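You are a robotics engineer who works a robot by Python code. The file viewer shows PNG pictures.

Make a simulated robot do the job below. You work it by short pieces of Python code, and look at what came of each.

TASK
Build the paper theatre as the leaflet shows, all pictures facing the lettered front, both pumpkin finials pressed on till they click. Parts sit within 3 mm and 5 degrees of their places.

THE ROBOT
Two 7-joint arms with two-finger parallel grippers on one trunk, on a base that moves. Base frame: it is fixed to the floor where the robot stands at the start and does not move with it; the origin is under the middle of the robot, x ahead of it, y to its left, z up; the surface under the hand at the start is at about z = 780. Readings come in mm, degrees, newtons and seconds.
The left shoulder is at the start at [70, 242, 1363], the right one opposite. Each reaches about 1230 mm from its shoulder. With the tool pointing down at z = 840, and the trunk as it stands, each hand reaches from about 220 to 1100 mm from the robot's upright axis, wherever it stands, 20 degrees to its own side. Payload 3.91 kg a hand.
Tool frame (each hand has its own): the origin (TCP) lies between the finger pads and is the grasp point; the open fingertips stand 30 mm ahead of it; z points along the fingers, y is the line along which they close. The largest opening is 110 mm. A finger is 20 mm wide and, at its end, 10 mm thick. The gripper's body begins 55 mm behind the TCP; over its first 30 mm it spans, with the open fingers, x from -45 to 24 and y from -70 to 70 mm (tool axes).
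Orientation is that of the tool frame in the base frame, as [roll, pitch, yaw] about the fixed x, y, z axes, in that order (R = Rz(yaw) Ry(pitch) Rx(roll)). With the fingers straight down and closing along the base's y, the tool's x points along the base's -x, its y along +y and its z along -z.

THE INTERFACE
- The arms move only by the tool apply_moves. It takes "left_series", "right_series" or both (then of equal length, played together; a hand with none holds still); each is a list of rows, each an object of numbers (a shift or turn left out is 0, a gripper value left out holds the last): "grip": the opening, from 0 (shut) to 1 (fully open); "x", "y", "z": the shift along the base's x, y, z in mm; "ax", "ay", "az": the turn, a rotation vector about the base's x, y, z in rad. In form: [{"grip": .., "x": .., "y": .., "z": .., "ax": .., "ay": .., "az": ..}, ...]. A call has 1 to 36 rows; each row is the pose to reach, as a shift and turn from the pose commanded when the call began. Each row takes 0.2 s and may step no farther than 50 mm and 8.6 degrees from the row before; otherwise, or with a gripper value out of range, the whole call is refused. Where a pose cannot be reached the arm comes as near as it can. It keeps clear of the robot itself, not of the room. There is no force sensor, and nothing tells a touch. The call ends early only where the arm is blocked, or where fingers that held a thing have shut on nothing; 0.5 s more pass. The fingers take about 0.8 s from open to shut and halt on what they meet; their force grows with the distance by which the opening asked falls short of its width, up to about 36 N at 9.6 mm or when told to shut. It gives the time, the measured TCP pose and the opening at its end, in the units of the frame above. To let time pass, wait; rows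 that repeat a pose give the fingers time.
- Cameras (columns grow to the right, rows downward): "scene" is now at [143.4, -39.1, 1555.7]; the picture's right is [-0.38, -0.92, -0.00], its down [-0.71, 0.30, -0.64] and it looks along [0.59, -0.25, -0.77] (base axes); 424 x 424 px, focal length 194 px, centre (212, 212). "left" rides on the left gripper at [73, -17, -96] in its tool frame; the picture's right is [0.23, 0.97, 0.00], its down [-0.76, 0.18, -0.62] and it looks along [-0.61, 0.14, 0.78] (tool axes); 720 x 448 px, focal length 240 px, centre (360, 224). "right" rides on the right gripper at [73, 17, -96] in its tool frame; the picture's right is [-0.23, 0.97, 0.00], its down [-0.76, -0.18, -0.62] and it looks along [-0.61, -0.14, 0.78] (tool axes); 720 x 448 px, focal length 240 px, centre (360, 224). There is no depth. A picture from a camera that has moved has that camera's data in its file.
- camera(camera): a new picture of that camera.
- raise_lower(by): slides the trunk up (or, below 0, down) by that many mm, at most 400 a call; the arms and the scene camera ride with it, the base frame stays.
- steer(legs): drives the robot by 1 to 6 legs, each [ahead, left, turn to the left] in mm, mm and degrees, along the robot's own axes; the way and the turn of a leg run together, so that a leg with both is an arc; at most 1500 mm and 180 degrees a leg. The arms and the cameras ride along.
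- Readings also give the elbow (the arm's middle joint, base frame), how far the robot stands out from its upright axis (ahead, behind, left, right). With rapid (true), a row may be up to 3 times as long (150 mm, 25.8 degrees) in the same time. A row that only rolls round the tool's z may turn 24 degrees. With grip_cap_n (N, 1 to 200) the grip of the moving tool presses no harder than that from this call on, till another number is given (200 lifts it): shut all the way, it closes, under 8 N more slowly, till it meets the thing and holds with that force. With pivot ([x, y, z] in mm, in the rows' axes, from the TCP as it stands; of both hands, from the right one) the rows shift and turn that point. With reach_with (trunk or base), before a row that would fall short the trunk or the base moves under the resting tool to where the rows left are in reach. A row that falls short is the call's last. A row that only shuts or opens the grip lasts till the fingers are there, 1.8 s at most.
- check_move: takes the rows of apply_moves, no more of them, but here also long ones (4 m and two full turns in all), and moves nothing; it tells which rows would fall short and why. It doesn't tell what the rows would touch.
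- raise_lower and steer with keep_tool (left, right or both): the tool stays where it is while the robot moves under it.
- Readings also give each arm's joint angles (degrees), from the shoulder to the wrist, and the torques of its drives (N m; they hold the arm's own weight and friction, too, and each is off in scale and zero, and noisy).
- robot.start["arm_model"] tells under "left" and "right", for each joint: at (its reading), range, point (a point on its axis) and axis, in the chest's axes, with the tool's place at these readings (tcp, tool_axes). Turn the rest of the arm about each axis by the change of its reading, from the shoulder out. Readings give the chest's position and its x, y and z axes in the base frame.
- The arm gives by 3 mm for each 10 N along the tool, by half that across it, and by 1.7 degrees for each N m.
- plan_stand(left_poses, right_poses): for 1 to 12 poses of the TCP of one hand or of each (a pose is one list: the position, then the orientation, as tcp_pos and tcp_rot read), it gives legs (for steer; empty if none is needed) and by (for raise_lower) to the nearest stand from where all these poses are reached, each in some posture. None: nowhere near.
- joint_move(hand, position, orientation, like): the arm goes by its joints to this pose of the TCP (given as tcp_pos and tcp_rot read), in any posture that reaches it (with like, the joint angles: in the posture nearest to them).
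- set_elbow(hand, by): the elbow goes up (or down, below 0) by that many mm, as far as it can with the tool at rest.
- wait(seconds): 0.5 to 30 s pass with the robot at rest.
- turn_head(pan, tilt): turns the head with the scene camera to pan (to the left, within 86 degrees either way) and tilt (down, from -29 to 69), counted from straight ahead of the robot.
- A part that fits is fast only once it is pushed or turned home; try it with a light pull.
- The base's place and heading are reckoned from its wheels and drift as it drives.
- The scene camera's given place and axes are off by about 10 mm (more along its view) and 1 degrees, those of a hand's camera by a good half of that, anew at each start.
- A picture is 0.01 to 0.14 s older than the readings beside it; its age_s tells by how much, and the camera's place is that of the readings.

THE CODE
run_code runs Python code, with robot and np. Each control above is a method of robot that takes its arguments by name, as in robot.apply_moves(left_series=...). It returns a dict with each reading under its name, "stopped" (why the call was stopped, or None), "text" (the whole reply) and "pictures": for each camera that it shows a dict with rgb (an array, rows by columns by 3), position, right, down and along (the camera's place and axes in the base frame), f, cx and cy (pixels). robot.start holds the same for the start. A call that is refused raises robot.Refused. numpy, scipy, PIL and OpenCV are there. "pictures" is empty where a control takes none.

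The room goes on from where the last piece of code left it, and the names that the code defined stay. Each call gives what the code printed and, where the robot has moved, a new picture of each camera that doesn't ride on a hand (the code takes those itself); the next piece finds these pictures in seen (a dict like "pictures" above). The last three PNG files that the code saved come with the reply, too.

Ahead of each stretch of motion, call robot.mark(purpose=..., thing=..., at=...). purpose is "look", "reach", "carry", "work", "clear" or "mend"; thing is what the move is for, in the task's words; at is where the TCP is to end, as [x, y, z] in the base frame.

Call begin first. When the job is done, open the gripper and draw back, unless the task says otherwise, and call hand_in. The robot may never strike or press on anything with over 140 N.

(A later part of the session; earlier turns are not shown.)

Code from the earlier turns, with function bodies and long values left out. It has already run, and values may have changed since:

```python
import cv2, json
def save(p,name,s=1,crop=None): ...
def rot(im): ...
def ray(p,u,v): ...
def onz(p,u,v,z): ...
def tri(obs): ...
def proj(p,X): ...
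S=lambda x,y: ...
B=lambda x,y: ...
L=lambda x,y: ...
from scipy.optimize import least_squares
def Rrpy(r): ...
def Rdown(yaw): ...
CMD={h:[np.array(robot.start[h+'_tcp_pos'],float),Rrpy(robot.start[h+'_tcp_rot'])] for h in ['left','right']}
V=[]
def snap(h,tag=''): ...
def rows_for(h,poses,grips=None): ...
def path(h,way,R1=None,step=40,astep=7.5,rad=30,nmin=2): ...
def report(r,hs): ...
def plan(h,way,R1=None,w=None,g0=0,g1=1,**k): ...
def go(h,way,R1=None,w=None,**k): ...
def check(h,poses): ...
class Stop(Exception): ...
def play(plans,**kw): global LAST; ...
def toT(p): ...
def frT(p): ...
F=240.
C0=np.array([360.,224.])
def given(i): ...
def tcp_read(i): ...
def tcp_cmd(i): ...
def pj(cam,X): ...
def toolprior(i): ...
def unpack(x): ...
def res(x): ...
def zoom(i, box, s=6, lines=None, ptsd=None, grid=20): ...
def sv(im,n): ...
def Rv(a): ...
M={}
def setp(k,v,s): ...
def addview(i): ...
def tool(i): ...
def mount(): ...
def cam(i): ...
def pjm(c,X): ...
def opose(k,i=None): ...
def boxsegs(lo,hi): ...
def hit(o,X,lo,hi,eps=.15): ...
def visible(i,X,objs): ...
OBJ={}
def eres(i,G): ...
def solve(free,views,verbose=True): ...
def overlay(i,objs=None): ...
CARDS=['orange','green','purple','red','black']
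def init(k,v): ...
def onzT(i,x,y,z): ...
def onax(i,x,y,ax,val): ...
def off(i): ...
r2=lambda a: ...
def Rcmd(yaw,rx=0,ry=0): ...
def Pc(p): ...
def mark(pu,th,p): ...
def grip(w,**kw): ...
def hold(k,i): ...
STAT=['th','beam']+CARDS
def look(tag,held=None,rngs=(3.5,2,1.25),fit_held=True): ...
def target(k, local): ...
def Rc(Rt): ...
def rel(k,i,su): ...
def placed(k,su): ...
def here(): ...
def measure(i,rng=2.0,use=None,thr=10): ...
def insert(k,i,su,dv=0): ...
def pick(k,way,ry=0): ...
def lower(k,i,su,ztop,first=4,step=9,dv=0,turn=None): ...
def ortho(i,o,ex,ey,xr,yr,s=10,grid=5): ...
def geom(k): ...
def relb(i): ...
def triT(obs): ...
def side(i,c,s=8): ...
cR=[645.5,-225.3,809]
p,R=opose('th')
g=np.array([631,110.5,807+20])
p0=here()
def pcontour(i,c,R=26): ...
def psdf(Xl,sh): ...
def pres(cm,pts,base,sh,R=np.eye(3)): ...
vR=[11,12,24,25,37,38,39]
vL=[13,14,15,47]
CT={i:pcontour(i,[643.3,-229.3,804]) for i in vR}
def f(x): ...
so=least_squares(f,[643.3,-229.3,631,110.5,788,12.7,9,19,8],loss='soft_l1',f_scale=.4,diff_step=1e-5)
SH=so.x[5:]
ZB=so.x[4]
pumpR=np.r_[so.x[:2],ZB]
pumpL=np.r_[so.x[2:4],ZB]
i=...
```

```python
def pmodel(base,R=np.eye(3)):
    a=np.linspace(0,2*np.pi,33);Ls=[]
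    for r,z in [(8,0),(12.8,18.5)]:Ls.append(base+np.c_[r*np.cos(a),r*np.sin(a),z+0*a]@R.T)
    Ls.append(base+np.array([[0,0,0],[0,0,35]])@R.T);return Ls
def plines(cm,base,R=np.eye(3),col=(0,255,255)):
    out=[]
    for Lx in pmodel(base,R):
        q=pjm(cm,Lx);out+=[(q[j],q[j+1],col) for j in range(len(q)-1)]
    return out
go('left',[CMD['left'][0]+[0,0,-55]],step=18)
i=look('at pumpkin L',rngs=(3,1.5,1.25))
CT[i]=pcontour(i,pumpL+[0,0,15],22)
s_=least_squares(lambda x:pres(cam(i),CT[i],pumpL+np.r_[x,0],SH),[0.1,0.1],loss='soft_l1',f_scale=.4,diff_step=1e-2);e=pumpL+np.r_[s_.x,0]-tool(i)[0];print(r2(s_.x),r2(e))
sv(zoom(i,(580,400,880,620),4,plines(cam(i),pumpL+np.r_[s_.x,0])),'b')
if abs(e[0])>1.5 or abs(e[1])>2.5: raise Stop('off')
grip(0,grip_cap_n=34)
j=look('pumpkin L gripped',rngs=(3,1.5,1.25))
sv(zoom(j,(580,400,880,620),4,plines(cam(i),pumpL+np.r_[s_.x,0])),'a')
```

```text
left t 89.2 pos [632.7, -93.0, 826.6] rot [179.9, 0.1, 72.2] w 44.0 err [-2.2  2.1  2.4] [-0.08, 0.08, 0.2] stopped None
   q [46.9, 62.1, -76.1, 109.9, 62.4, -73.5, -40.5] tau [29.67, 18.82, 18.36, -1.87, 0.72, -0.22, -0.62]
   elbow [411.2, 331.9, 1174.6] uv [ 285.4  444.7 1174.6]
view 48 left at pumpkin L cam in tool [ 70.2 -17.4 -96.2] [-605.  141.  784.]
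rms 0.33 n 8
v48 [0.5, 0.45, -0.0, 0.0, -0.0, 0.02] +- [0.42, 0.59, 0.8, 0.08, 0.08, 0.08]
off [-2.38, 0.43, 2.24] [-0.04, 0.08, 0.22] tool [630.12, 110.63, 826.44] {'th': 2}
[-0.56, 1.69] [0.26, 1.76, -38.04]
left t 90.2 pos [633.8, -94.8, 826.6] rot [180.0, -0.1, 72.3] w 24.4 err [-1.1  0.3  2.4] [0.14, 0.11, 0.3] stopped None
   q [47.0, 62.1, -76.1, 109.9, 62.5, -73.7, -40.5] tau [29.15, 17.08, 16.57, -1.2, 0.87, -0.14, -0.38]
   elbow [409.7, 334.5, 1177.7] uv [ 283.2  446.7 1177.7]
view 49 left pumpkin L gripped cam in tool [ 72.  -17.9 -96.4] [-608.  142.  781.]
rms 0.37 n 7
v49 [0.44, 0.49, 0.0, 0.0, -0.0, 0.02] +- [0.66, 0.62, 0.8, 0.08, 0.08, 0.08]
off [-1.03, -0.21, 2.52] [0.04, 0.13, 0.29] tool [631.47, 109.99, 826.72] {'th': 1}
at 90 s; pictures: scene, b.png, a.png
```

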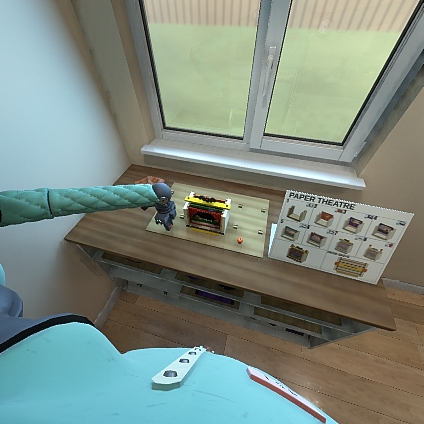

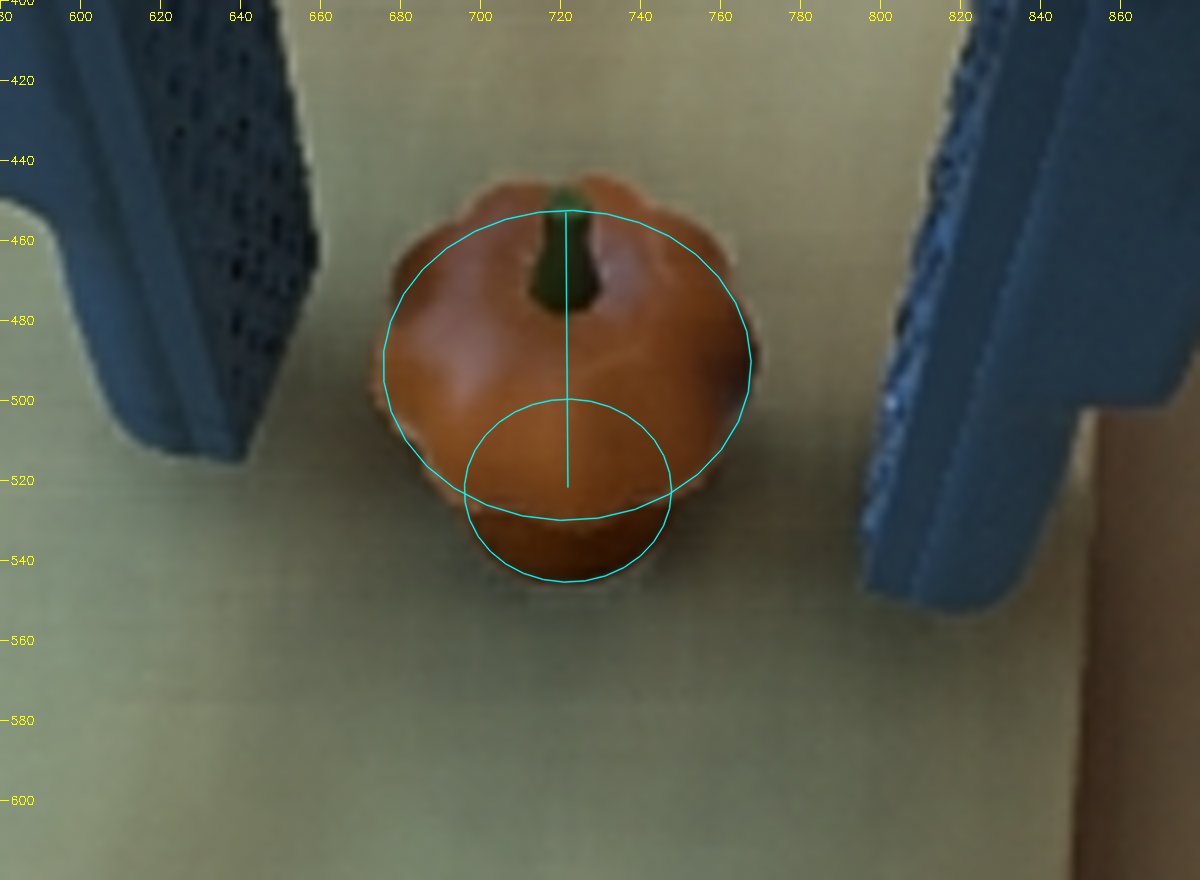

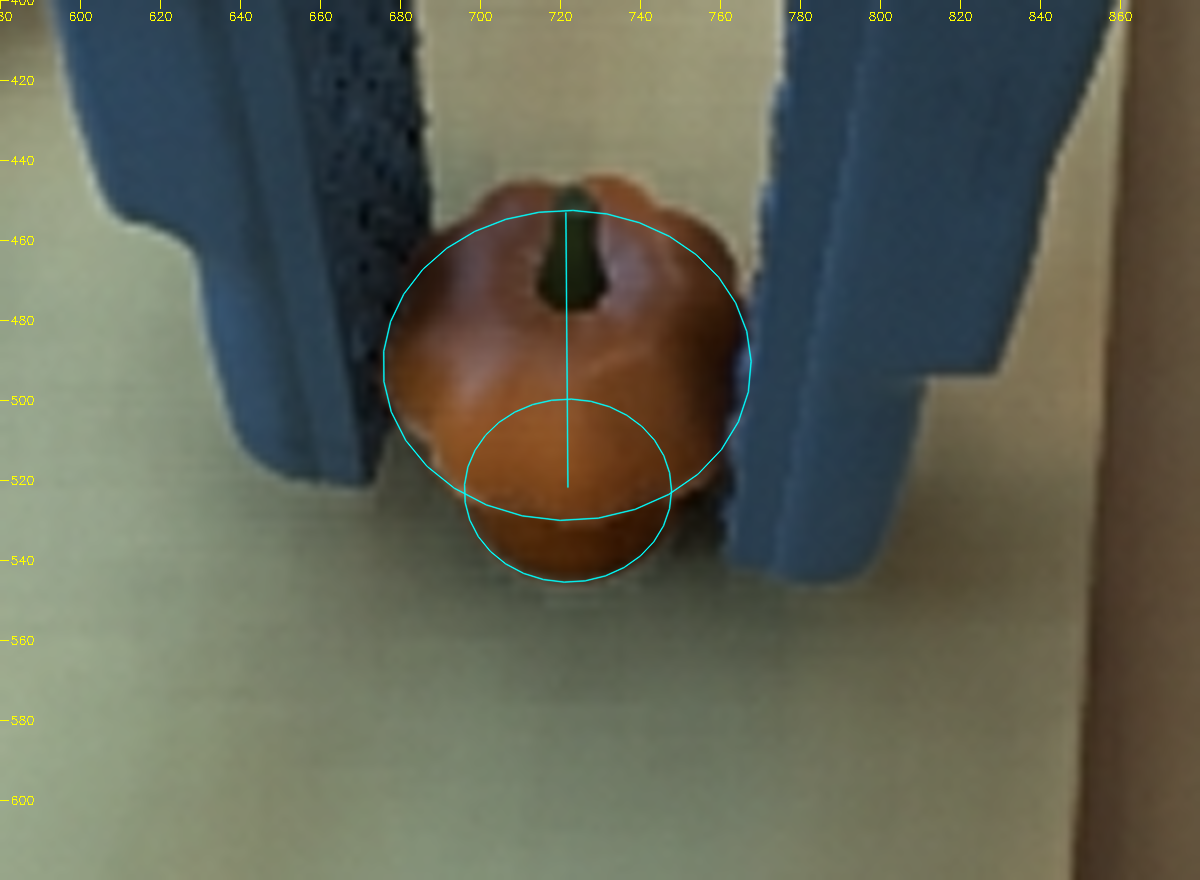

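```python
_geom2=geom
def geom(k):
    if k.startswith('st_'):
        a,b,c,d,h=M['sd'];S=[];Bx=[]
        for g in(1,-1):
            for e in(1,-1):
                lo=[min(e*a,e*b),min(g*c,g*d),0];hi=[max(e*a,e*b),max(g*c,g*d),h];S+=boxsegs(lo,hi);Bx.append((lo,hi))
        return np.array(S,float),Bx
    if k=='board':
        a,b=M['brd'];return np.array([[[-a,-b,0],[-a,-b/3,0]],[[-a,-b/3,0],[-a,b/3,0]],[[-a,b/3,0],[-a,b,0]],[[-a,b,0],[a,b,0]],[[-a,-b,0],[a,-b,0]],[[a,-b,0],[a,0,0]],[[a,0,0],[a,b,0]]],float),[]
    return _geom2(k)
print([onzT(47,*q,788.4) for q in [(796,890),(828,555),(413,831),(441,831),(465,757),(545,494),(559,496)]])
print([onzT(47,*q,800) for q in [(347,811),(372,818),(412,741),(388,735),(383,822),(409,829),(447,752),(423,745),(536,475),(554,478),(556,443)]])
print(onzT(37,862,407,788.4),onzT(37,537,356,788.4),onzT(12,258,706,788.4),M['orange'][:2])
sv(zoom(48,(0,200,1440,896),1.1,overlay(48)),'a')
```

```text
[array([590.2, 194.6, 788.4]), array([591.4,  88.9, 788.4]), array([704.7, 208.3, 788.4]), array([696.4, 206.4, 788.4]), array([699.8, 187.7, 788.4]), array([720.1,  88.2, 788.4]), array([713.4,  87.7, 788.4])]
[array([720.5, 207.3, 800. ]), array([712.3, 207. , 800. ]), array([712.8, 187.6, 800. ]), array([721.2, 187.9, 800. ]), array([708.6, 207.1, 800. ]), array([700.4, 206.7, 800. ]), array([700.5, 187.7, 800. ]), array([708.8, 187.7, 800. ]), array([721.8,  86. , 800. ]), array([713.3,  85.7, 800. ]), array([721. ,  67.3, 800. ])]
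[ 596.5 -338.9  788.4] [ 954.1 -334.3  788.4] [936.4 223.  788.4] [711.1 136.5]
at 90 s; pictures: a.png
```

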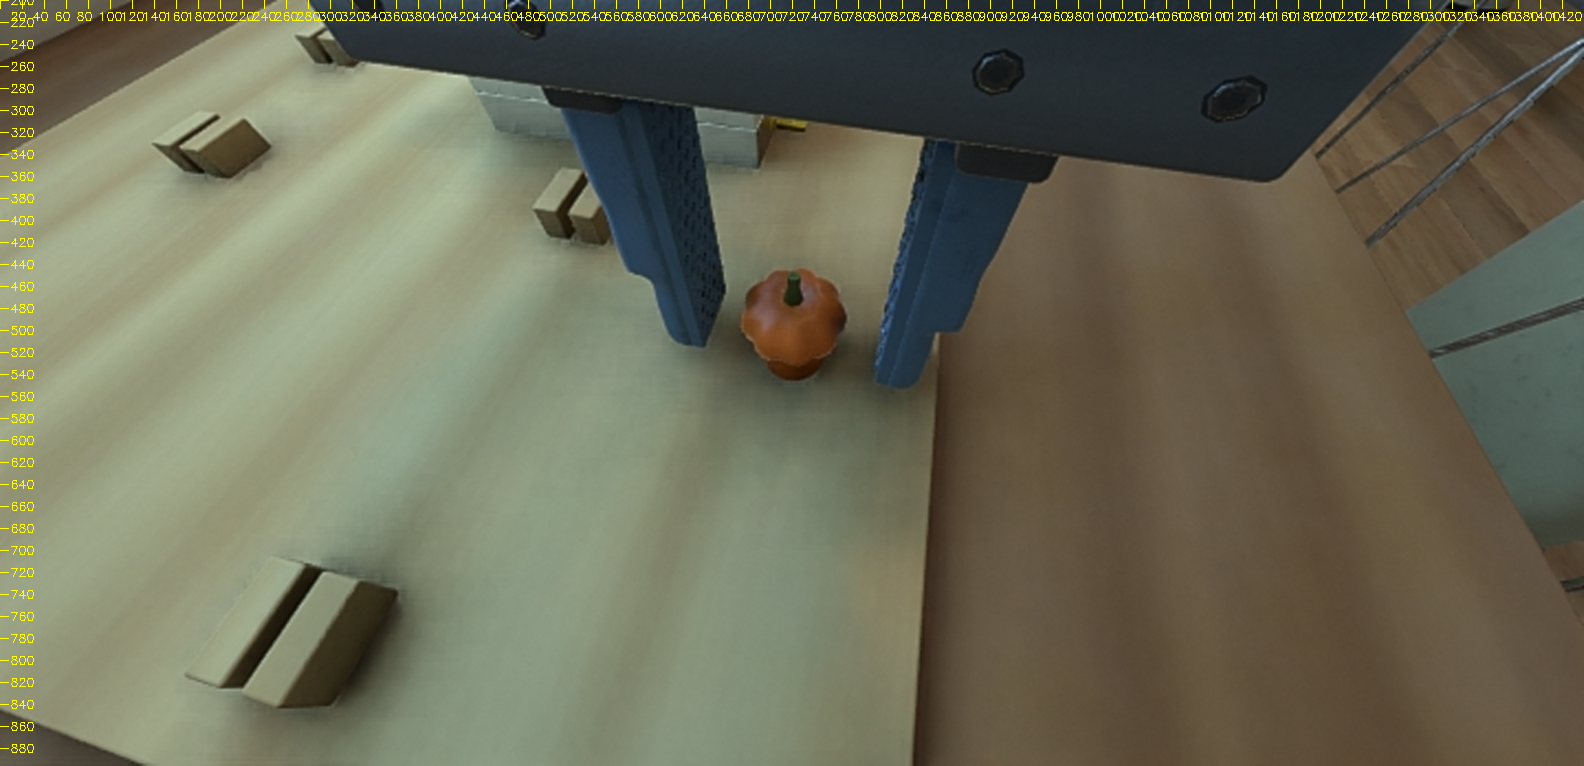

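```python
setp('sd',[1.9,10.1,50.7,70.7,12],[.5,1,1,1,2])
STS=[]
for k in CARDS:
    p,R=opose(k);b=p+R@[0,0,-112.9]
    setp('st_'+k,[b[0],b[1],788.2,0,0,.48],[.4,.3,.3,.03,.03,.05]);STS.append('st_'+k)
vv=[9,11,12,13,14,21,23,24,25,29,34,37,40,41,43,47,48,49]
for j in vv:OBJ[j]=[k for k in OBJ[j] if k not in STS]+STS
STAT+=STS
for it,rg in enumerate([3,1.5,1.25]):
    for j in vv:measure(j,rg if j>46 else min(rg,1.5),use=[k for k in OBJ[j] if k in STS or j>46])
    solve(['sd']+STS+['v47','v48','v49'],vv,it==2)
for i in (47,48):
    s_=least_squares(lambda x:pres(cam(i),CT[i],pumpL+np.r_[x,0],SH),[0.1,0.1],loss='soft_l1',f_scale=.4,diff_step=1e-2);e=pumpL+np.r_[s_.x,0]-tool(i)[0];print(i,r2(s_.x),r2(e),r2(off(i)[0]),r2(off(i)[1]))
print(r2(tool(49)[0]))
sv(zoom(48,(120,280,820,896),1.8,overlay(48)),'a')
```

```text
rms 0.49 n 3066
sd [2.02, 10.3, 50.24, 69.81, 13.31] +- [0.02, 0.02, 0.02, 0.02, 0.05]
st_orange [711.25, 136.55, 788.23, 0.01, 0.01, 0.5] +- [0.07, 0.07, 0.14, 0.03, 0.03, 0.03]
st_green [861.02, 138.01, 788.32, -0.01, -0.01, 0.52] +- [0.04, 0.03, 0.08, 0.03, 0.03, 0.03]
st_purple [872.69, -56.89, 788.17, 0.03, 0.0, 0.45] +- [0.04, 0.02, 0.07, 0.03, 0.03, 0.03]
st_red [864.38, -252.17, 788.14, -0.01, -0.0, 0.49] +- [0.08, 0.06, 0.13, 0.03, 0.03, 0.04]
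st_black [724.01, -253.64, 788.0, -0.0, -0.0, 0.46] +- [0.07, 0.1, 0.22, 0.03, 0.03, 0.04]
v47 [0.1, 1.22, 0.73, 0.01, 0.02, 0.08] +- [0.1, 0.15, 0.24, 0.04, 0.05, 0.03]
v48 [1.32, -0.74, -0.15, -0.05, -0.05, 0.05] +- [0.12, 0.13, 0.23, 0.06, 0.05, 0.04]
v49 [0.19, 0.55, 0.24, -0.02, -0.01, 0.0] +- [0.11, 0.13, 0.21, 0.06, 0.05, 0.04]
47 [0.24, -0.1] [-0.02, -0.17, -93.16] [-1.29, 0.57, 2.36] [-0.11, 0.12, 0.25]
48 [0.28, 0.55] [0.27, 1.81, -37.89] [-1.56, -0.76, 2.1] [-0.1, 0.03, 0.26]
[631.21, 110.06, 826.96]
at 90 s; pictures: a.png
```

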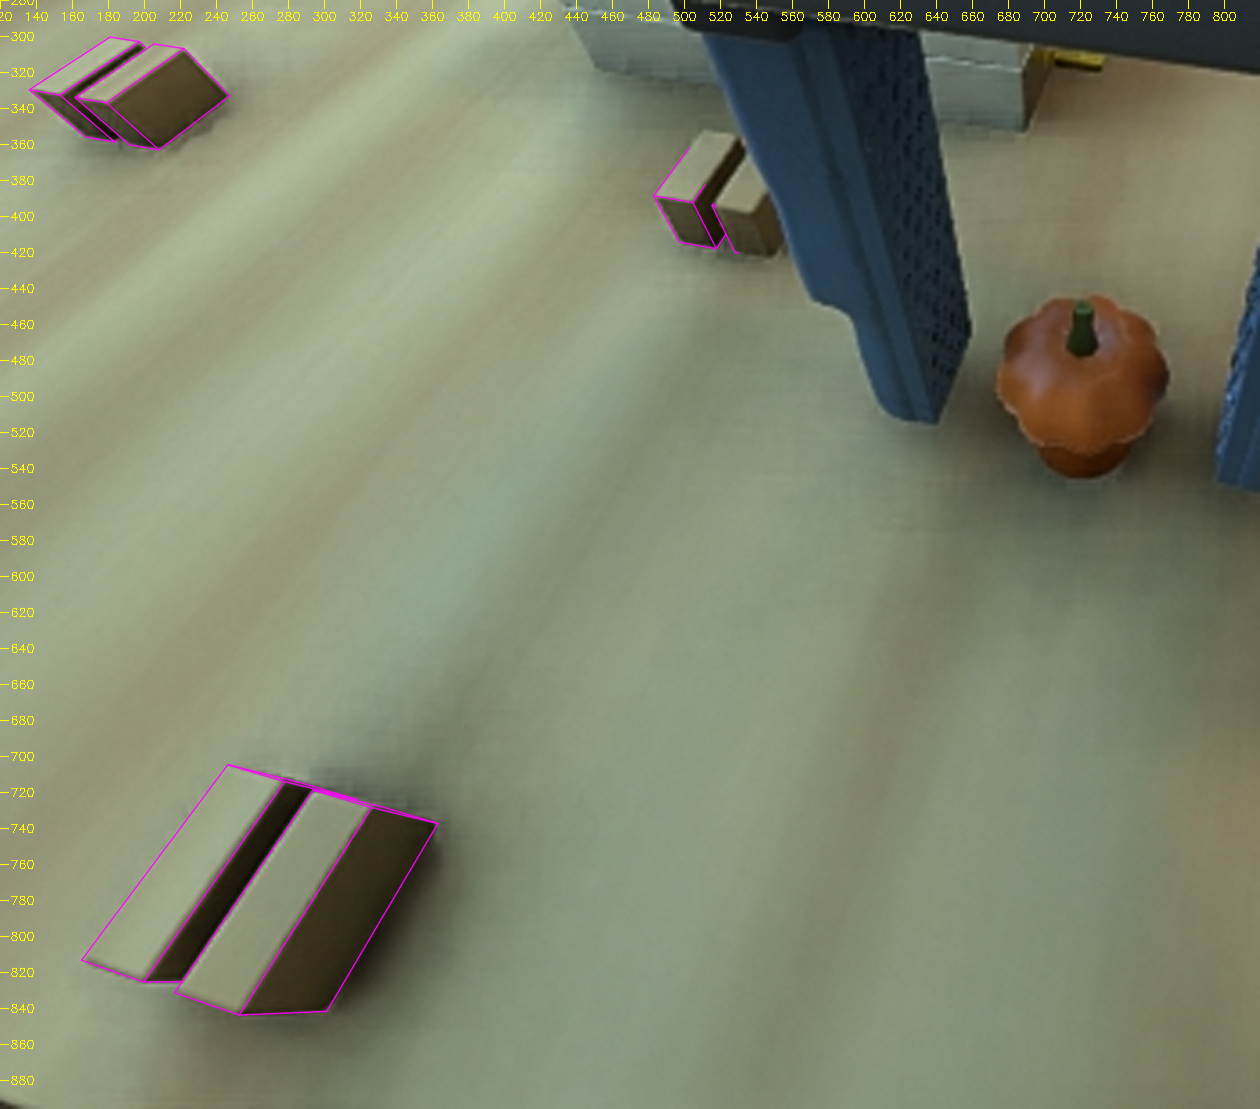

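```python
M['h_pump']=np.array([-.15,1.5,-38.2,0,0,0])
def relp(i,pv):
    p,R=opose('h_pump',i);tp,tR=opose('th');e=tR.T@(p-tp)-[0,pv,0];print('finial base rel. peg foot',r2(e),'tilt',r2(np.degrees((tR.T@R)[:2,2])));return e
def peglines(i,pv):
    tp,tR=opose('th');a=np.linspace(0,2*np.pi,25);out=[]
    for r,z in[(4.5,9.6),(2.8,20)]:
        q=pjm(cam(i),tp+np.c_[r*np.cos(a),pv+r*np.sin(a),z+0*a]@tR.T);out+=[(q[j],q[j+1],(255,0,0)) for j in range(24)]
    return out
p0=tool(49)[0];OFF=np.array([-1.2,-.2,2.6]);OFFR=np.array([-.05,0.1,0.1])
tp,tR=target('pump',[0,88,28])
mark('carry','left pumpkin finial onto the left peg',tp-[0,0,18])
go('left',[Pc([p0[0],p0[1],1012]),Pc([tp[0],tp[1],1012]),Pc(tp)],Rc(tR),step=32,rad=35)
i=look('pumpkin L above peg',rngs=(3,2,1.25));relp(i,88)
sv(zoom(i,(400,280,1020,800),2.2,overlay(i)),'a');sv(zoom(i,(580,400,880,620),4,plines(cam(i),*opose('h_pump',i))+peglines(i,88)),'b')
```

```text
left t 92.9 pos [689.4, -195.2, 987.5] rot [180.0, -0.1, 72.3] w 24.4 err [-1.6  2.2  3.1] [0.06, 0.08, 0.33] stopped None
   q [59.4, 54.5, -71.4, 109.8, 71.1, -89.1, -37.2] tau [37.11, 9.9, 19.5, -3.3, 0.69, -0.08, -0.82]
   elbow [481.5, 268.4, 1199.2] uv [ 372.2  406.7 1199.2]
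view 50 left pumpkin L above peg cam in tool [ 72.6 -16.6 -96.4] [-608.  141.  781.]
rms 0.55 n 364
v50 [0.61, -0.71, 0.06, -0.1, -0.0, -0.05] +- [0.08, 0.11, 0.16, 0.04, 0.03, 0.03]
off [-1.38, 0.62, 3.2] [-0.11, 0.11, 0.24] tool [716.64, 31.41, 987.65] {'th': 77, 'in_orange': 16, 'in_purple': 37, 'in_red': 11, 'on_beam': 50, 'st_orange': 48, 'st_green': 60, 'st_purple': 59}
finial base rel. peg foot [-0.19, 0.79, 28.6] tilt [0.01, 0.05]
at 93 s; pictures: scene, a.png, b.png
```

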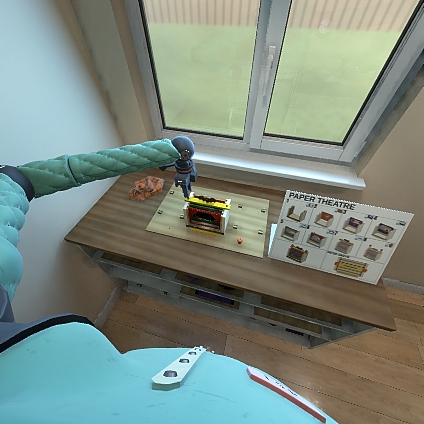

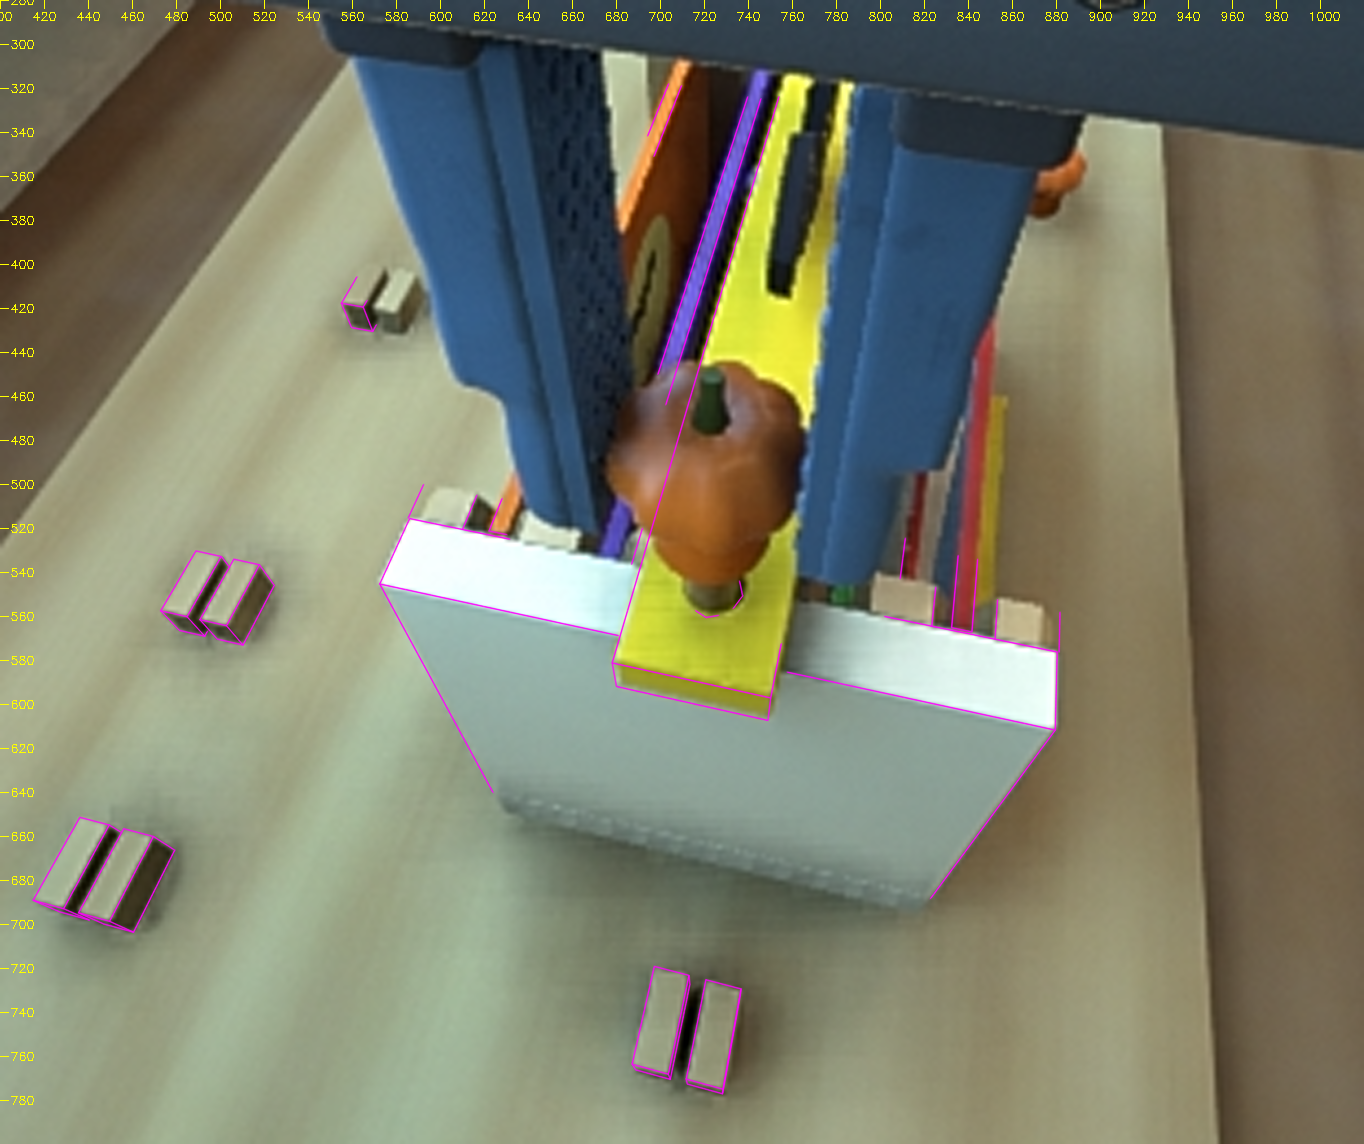

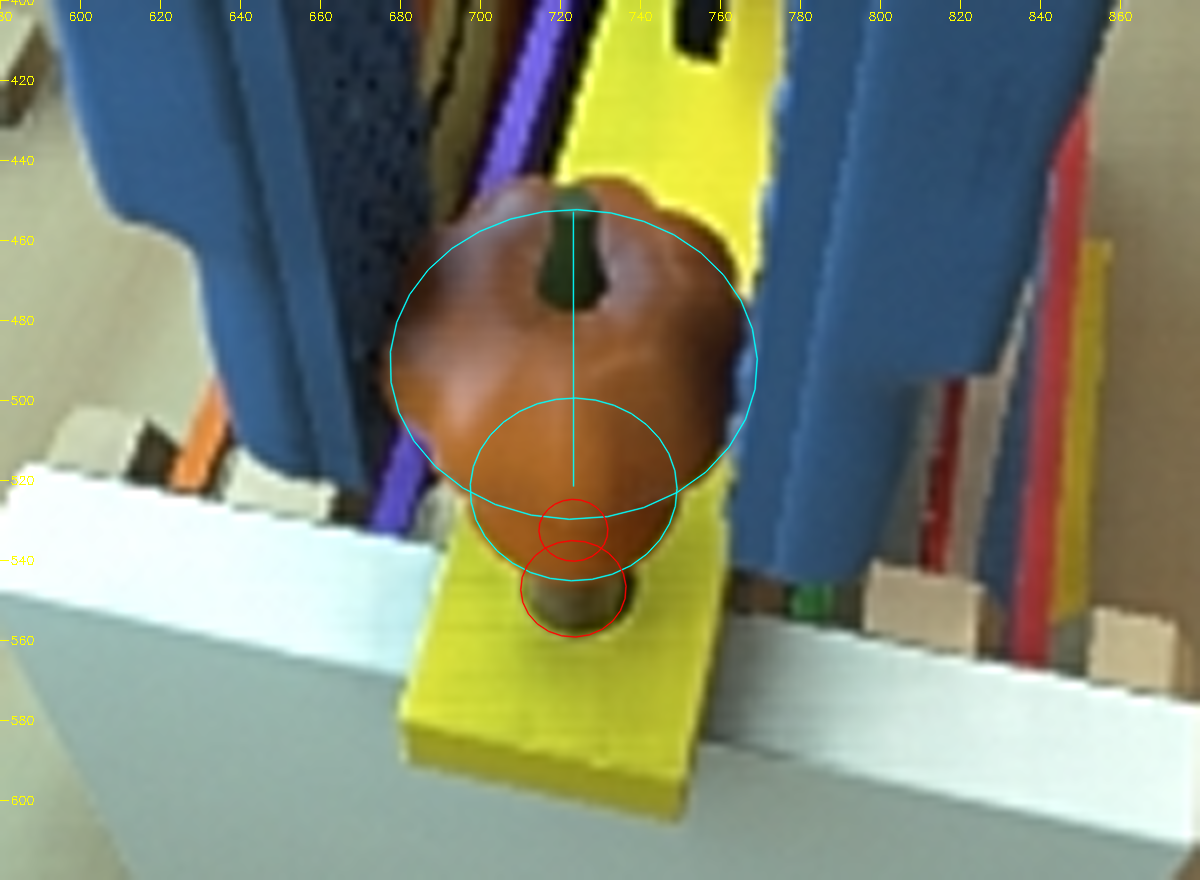

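```python
def nudge(ds,**kw):
    c,R=CMD['left'];return play({'left':([(c+frT(d),R) for d in ds],None)},**kw)
nudge([[.2,-.7,-3],[.2,-.7,-7],[.2,-.7,-10],[.2,-.7,-13],[.2,-.7,-16],[.2,-.7,-18.6]])
i=look('pumpkin L on peg',rngs=(3,2,1.25));relp(i,88)
sv(zoom(i,(400,280,1020,800),2.2,overlay(i)),'a');sv(zoom(i,(580,400,880,620),4,plines(cam(i),*opose('h_pump',i))+peglines(i,88)),'b')
```

```text
left t 94.5 pos [690.3, -196.3, 970.8] rot [-179.9, -0.1, 72.4] w 24.4 err [-0.7  1.9  5. ] [0.1, 0.17, 0.43] stopped None
   q [58.5, 53.9, -71.9, 108.8, 70.1, -88.3, -37.5] tau [35.27, 6.5, 17.7, -2.41, 0.45, 1.12, -0.42]
   elbow [481.4, 263.5, 1189.2] uv [ 373.6  402.  1189.2]
view 51 left pumpkin L on peg cam in tool [ 71.6 -17.8 -96.8] [-606.  140.  783.]
rms 0.55 n 341
v51 [0.08, 0.39, -0.42, -0.02, -0.06, -0.07] +- [0.07, 0.1, 0.14, 0.04, 0.03, 0.03]
off [-1.55, 1.26, 4.75] [0.05, 0.16, 0.27] tool [716.67, 31.34, 970.6] {'th': 80, 'in_orange': 5, 'in_purple': 30, 'in_red': 7, 'on_beam': 41, 'st_orange': 51, 'st_green': 60, 'st_purple': 61}
finial base rel. peg foot [-0.19, 0.82, 11.55] tilt [0.06, -0.1]
at 94 s; pictures: scene, a.png, b.png
```

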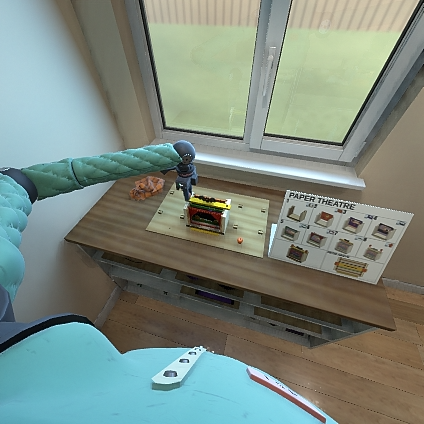

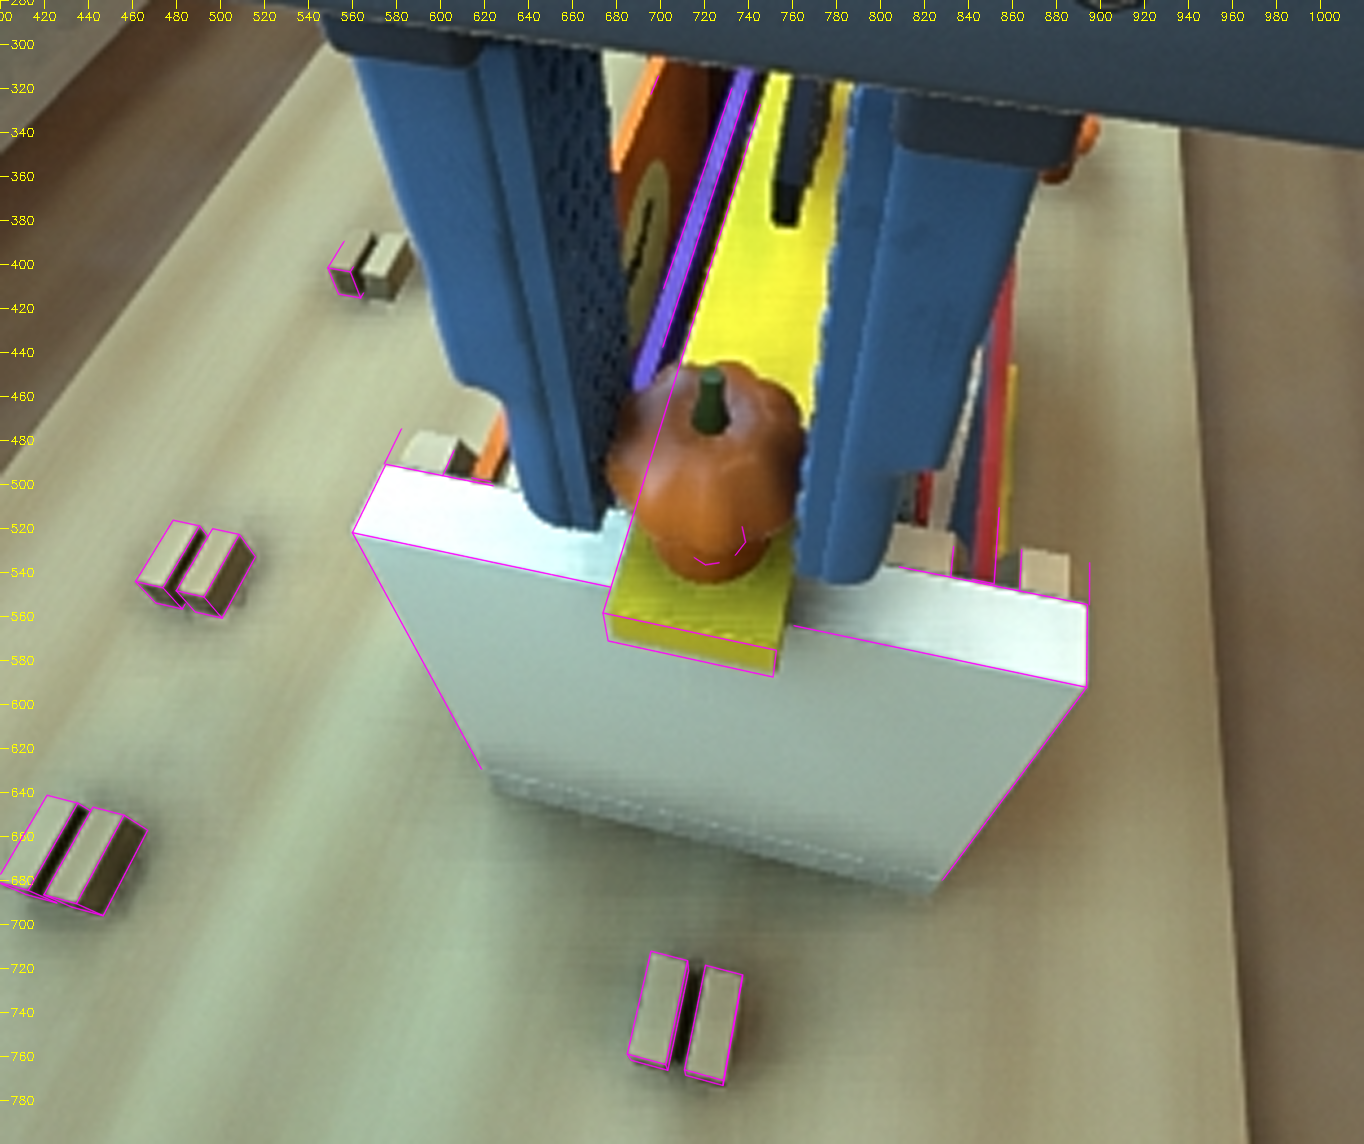

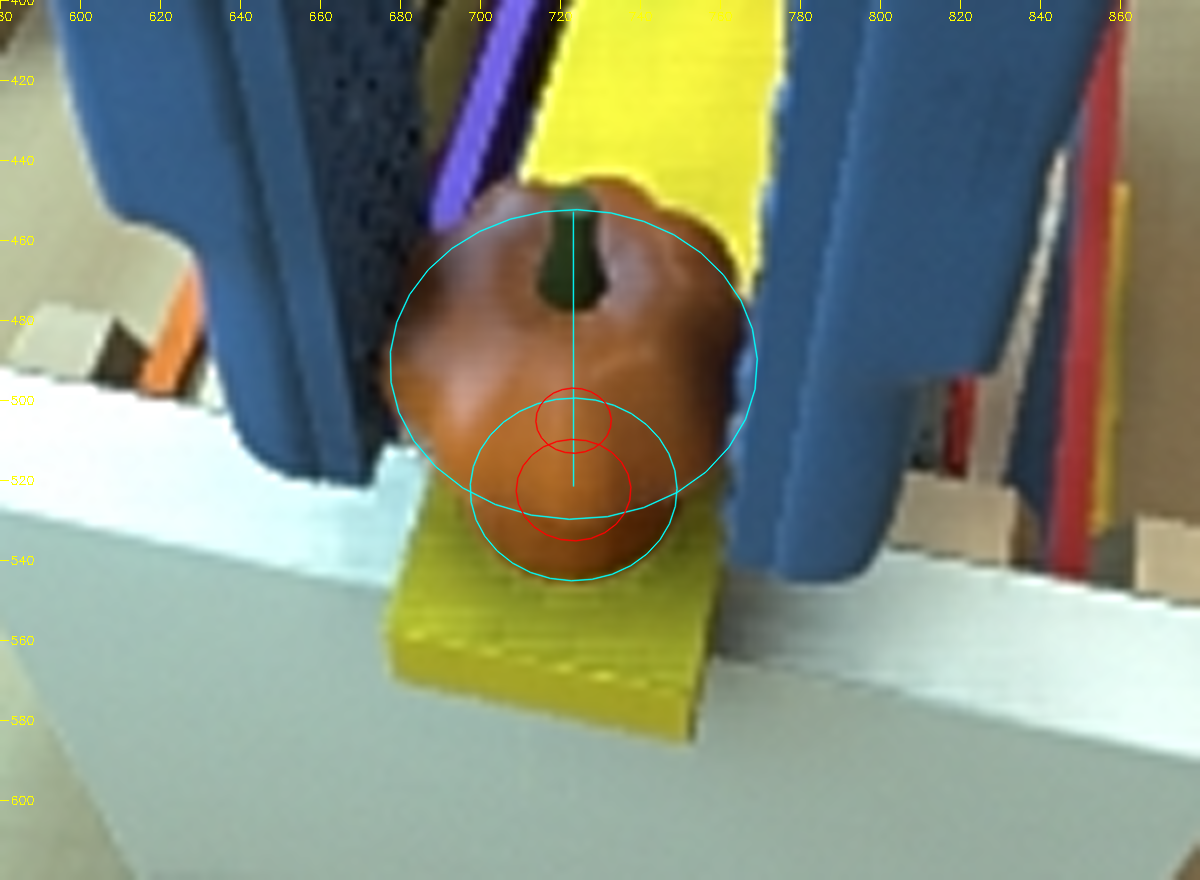

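```python
mark('work','press the left pumpkin finial till it clicks',tool(51)[0]-[0,0,2])
nudge([[0,0,-2],[0,0,-4],[0,0,-5.5],[0,0,-7]])
i=look('pumpkin L pressed',rngs=(3,2,1.25));relp(i,88)
sv(np.hstack([zoom(j,(640,420,820,620),4,peglines(j,88)) for j in(51,i)]),'b')
```

```text
left t 95.4 pos [690.2, -196.3, 970.8] rot [180.0, -0.1, 72.4] w 24.4 err [-0.8  1.9 12. ] [0.06, 0.08, 0.43] stopped None
   q [58.4, 53.8, -71.8, 108.7, 70.0, -88.2, -37.6] tau [25.73, 5.39, 11.15, -5.44, 0.52, 1.24, -0.67]
   elbow [481.4, 263.5, 1189.2] uv [ 373.6  402.  1189.2]
view 52 left pumpkin L pressed cam in tool [ 71.6 -17.7 -96.8] [-606.  140.  783.]
rms 0.56 n 339
v52 [0.08, 0.41, -0.38, -0.02, -0.04, -0.07] +- [0.07, 0.1, 0.15, 0.04, 0.03, 0.03]
off [-1.62, 1.27, 11.75] [0.05, 0.07, 0.27] tool [716.6, 31.36, 970.6] {'th': 77, 'in_orange': 5, 'in_purple': 30, 'in_red': 7, 'on_beam': 40, 'st_orange': 51, 'st_green': 60, 'st_purple': 63}
finial base rel. peg foot [-0.2, 0.83, 11.56] tilt [-0.03, -0.1]
at 95 s; pictures: scene, b.png
```

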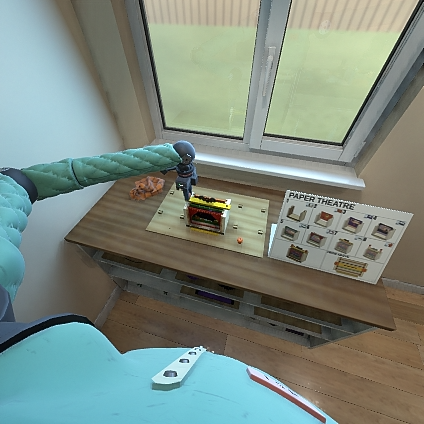

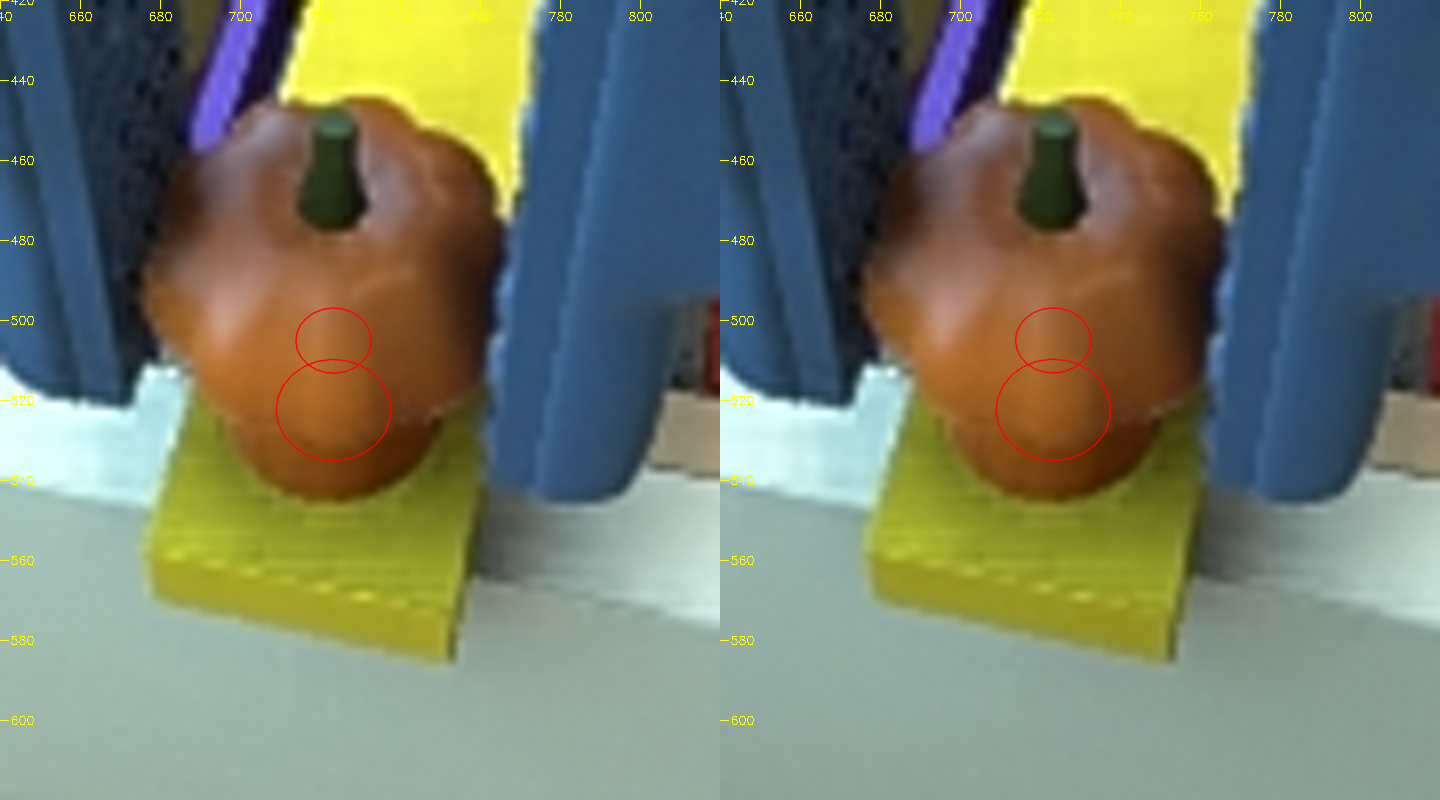

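```python
mark('work','light pull on the left pumpkin finial',tool(52)[0])
nudge([[0,0,4],[0,0,8],[0,0,10],[0,0,11.2]])
i=look('pumpkin L pulled',rngs=(3,2,1.25));relp(i,88)
sv(np.hstack([zoom(j,(640,420,820,620),4,peglines(j,88)) for j in(52,i)]),'b')
```

```text
left t 96.4 pos [690.4, -197.2, 971.3] rot [180.0, -0.1, 72.3] w 24.4 err [-0.6  1.   1.3] [0.06, 0.08, 0.33] stopped None
   q [58.4, 54.0, -71.7, 109.1, 70.0, -88.3, -37.4] tau [39.07, 9.98, 20.4, -1.4, 0.87, 0.11, -0.53]
   elbow [484.5, 263.1, 1194.1] uv [ 376.7  402.6 1194.1]
view 53 left pumpkin L pulled cam in tool [ 72.2 -17.3 -96.2] [-606.  142.  783.]
rms 0.66 n 346
v53 [-0.56, 1.05, -0.27, -0.1, -0.14, -0.11] +- [0.07, 0.1, 0.16, 0.04, 0.03, 0.03]
off [-1.48, 1.43, 0.87] [-0.02, -0.02, 0.21] tool [716.75, 31.52, 970.92] {'th': 80, 'in_orange': 7, 'in_purple': 30, 'in_red': 7, 'on_beam': 45, 'st_orange': 51, 'st_green': 60, 'st_purple': 60}
finial base rel. peg foot [0.01, 0.95, 11.87] tilt [-0.12, -0.03]
at 96 s; pictures: scene, b.png
```

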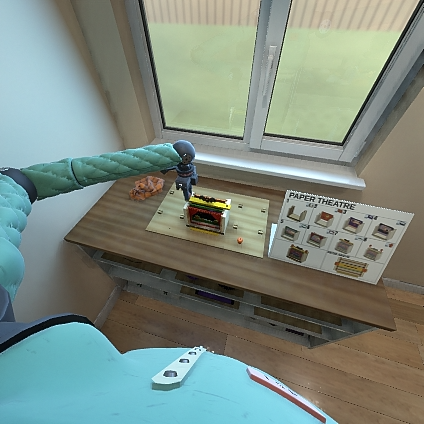

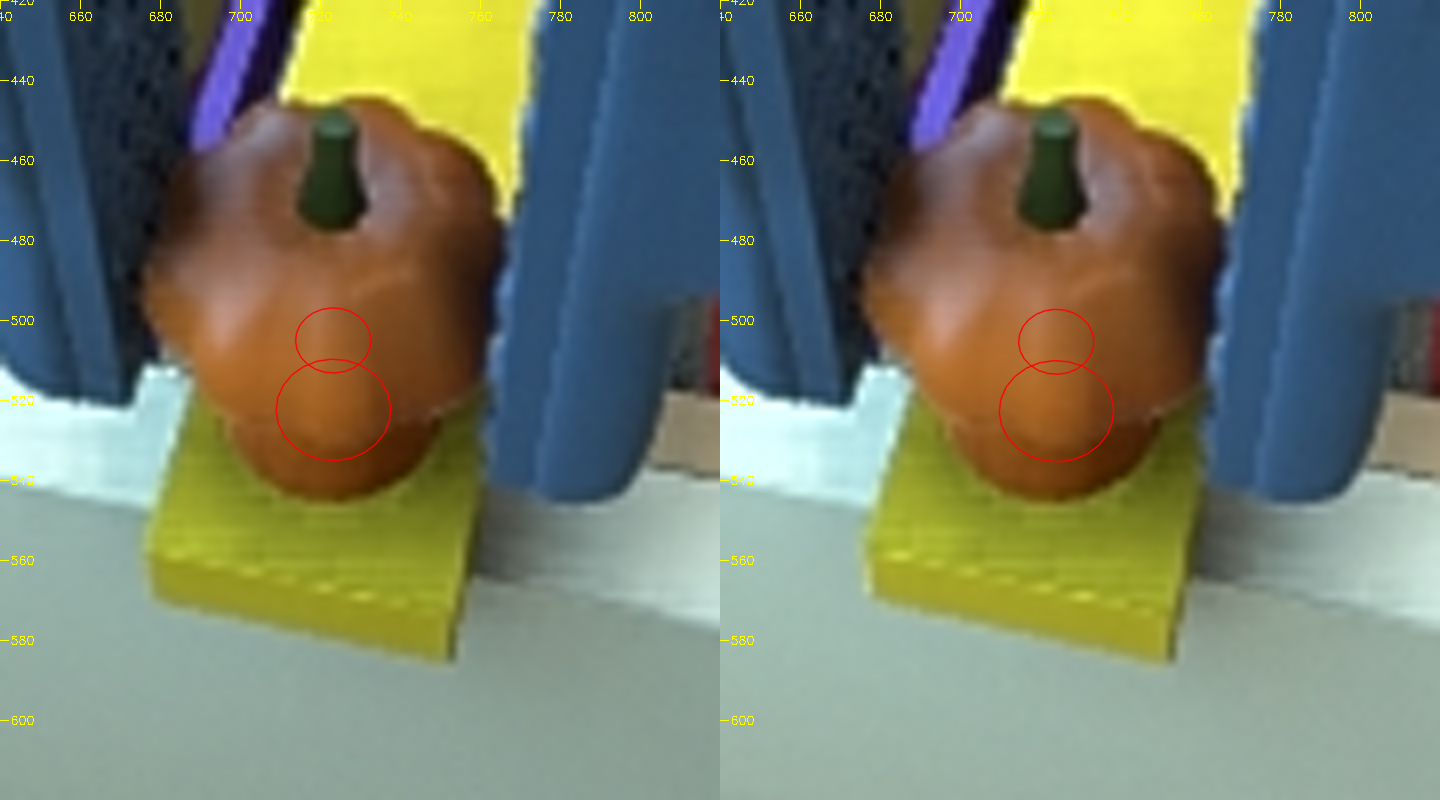

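```python
nudge([[0,0,1],[0,0,2]])
i=look('pumpkin L pulled 2',rngs=(3,2,1.25));relp(i,88)
def shift(i,j,box):
    x0,y0,x1,y1=[b//2 for b in box];A,B_=[cv2.cvtColor(rot(V[k]['rgb']),cv2.COLOR_RGB2GRAY).astype(np.float32) for k in(i,j)]
    W=np.array([[1,0,x0],[0,1,y0]],np.float32);cc,W=cv2.findTransformECC(A[y0:y1,x0:x1].copy(),B_,W,cv2.MOTION_TRANSLATION);return r2((W[:,2]-[x0,y0]).astype(float))
for j in (51,53,i):print(j,'beam end',shift(52,j,(666,552,770,600)),'finial',shift(52,j,(700,446,750,490)),'stand',shift(52,j,(670,700,750,790)))
sv(np.hstack([zoom(j,(640,420,820,620),4,peglines(j,88)) for j in(52,i)]),'b')
```

```text
left t 97.1 pos [689.1, -198.5, 971.8] rot [180.0, 0.0, 72.4] w 24.4 err [-1.9 -0.3 -0.2] [-0.03, 0.11, 0.43] stopped None
   q [58.5, 54.0, -71.6, 109.3, 70.1, -88.5, -37.3] tau [39.46, 11.62, 22.13, -2.65, 0.61, -0.31, -0.55]
   elbow [480.5, 266.2, 1192.8] uv [ 371.9  404.3 1192.8]
view 54 left pumpkin L pulled 2 cam in tool [ 71.9 -16.6 -98.9] [-605.  140.  784.]
rms 0.62 n 274
v54 [-0.14, -0.03, -0.89, 0.28, -0.21, -0.03] +- [0.08, 0.13, 0.18, 0.04, 0.04, 0.03]
off [-1.61, -1.41, 0.08] [0.27, -0.13, 0.29] tool [716.61, 28.68, 972.13] {'th': 27, 'in_orange': 4, 'in_purple': 28, 'in_red': 4, 'on_beam': 32, 'st_orange': 52, 'st_green': 60, 'st_purple': 61}
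finial base rel. peg foot [-0.07, -1.7, 13.09] tilt [-0.23, -0.32]
51 beam end [-0.13, 0.04] finial [-0.03, 0.36] stand [-0.2, -0.1]
53 beam end [-0.15, 0.05] finial [-0.07, 0.37] stand [0.66, 0.56]
54 beam end [-0.3, 0.12] finial [-0.08, 0.35] stand [0.17, 2.65]
at 97 s; pictures: scene, b.png
```

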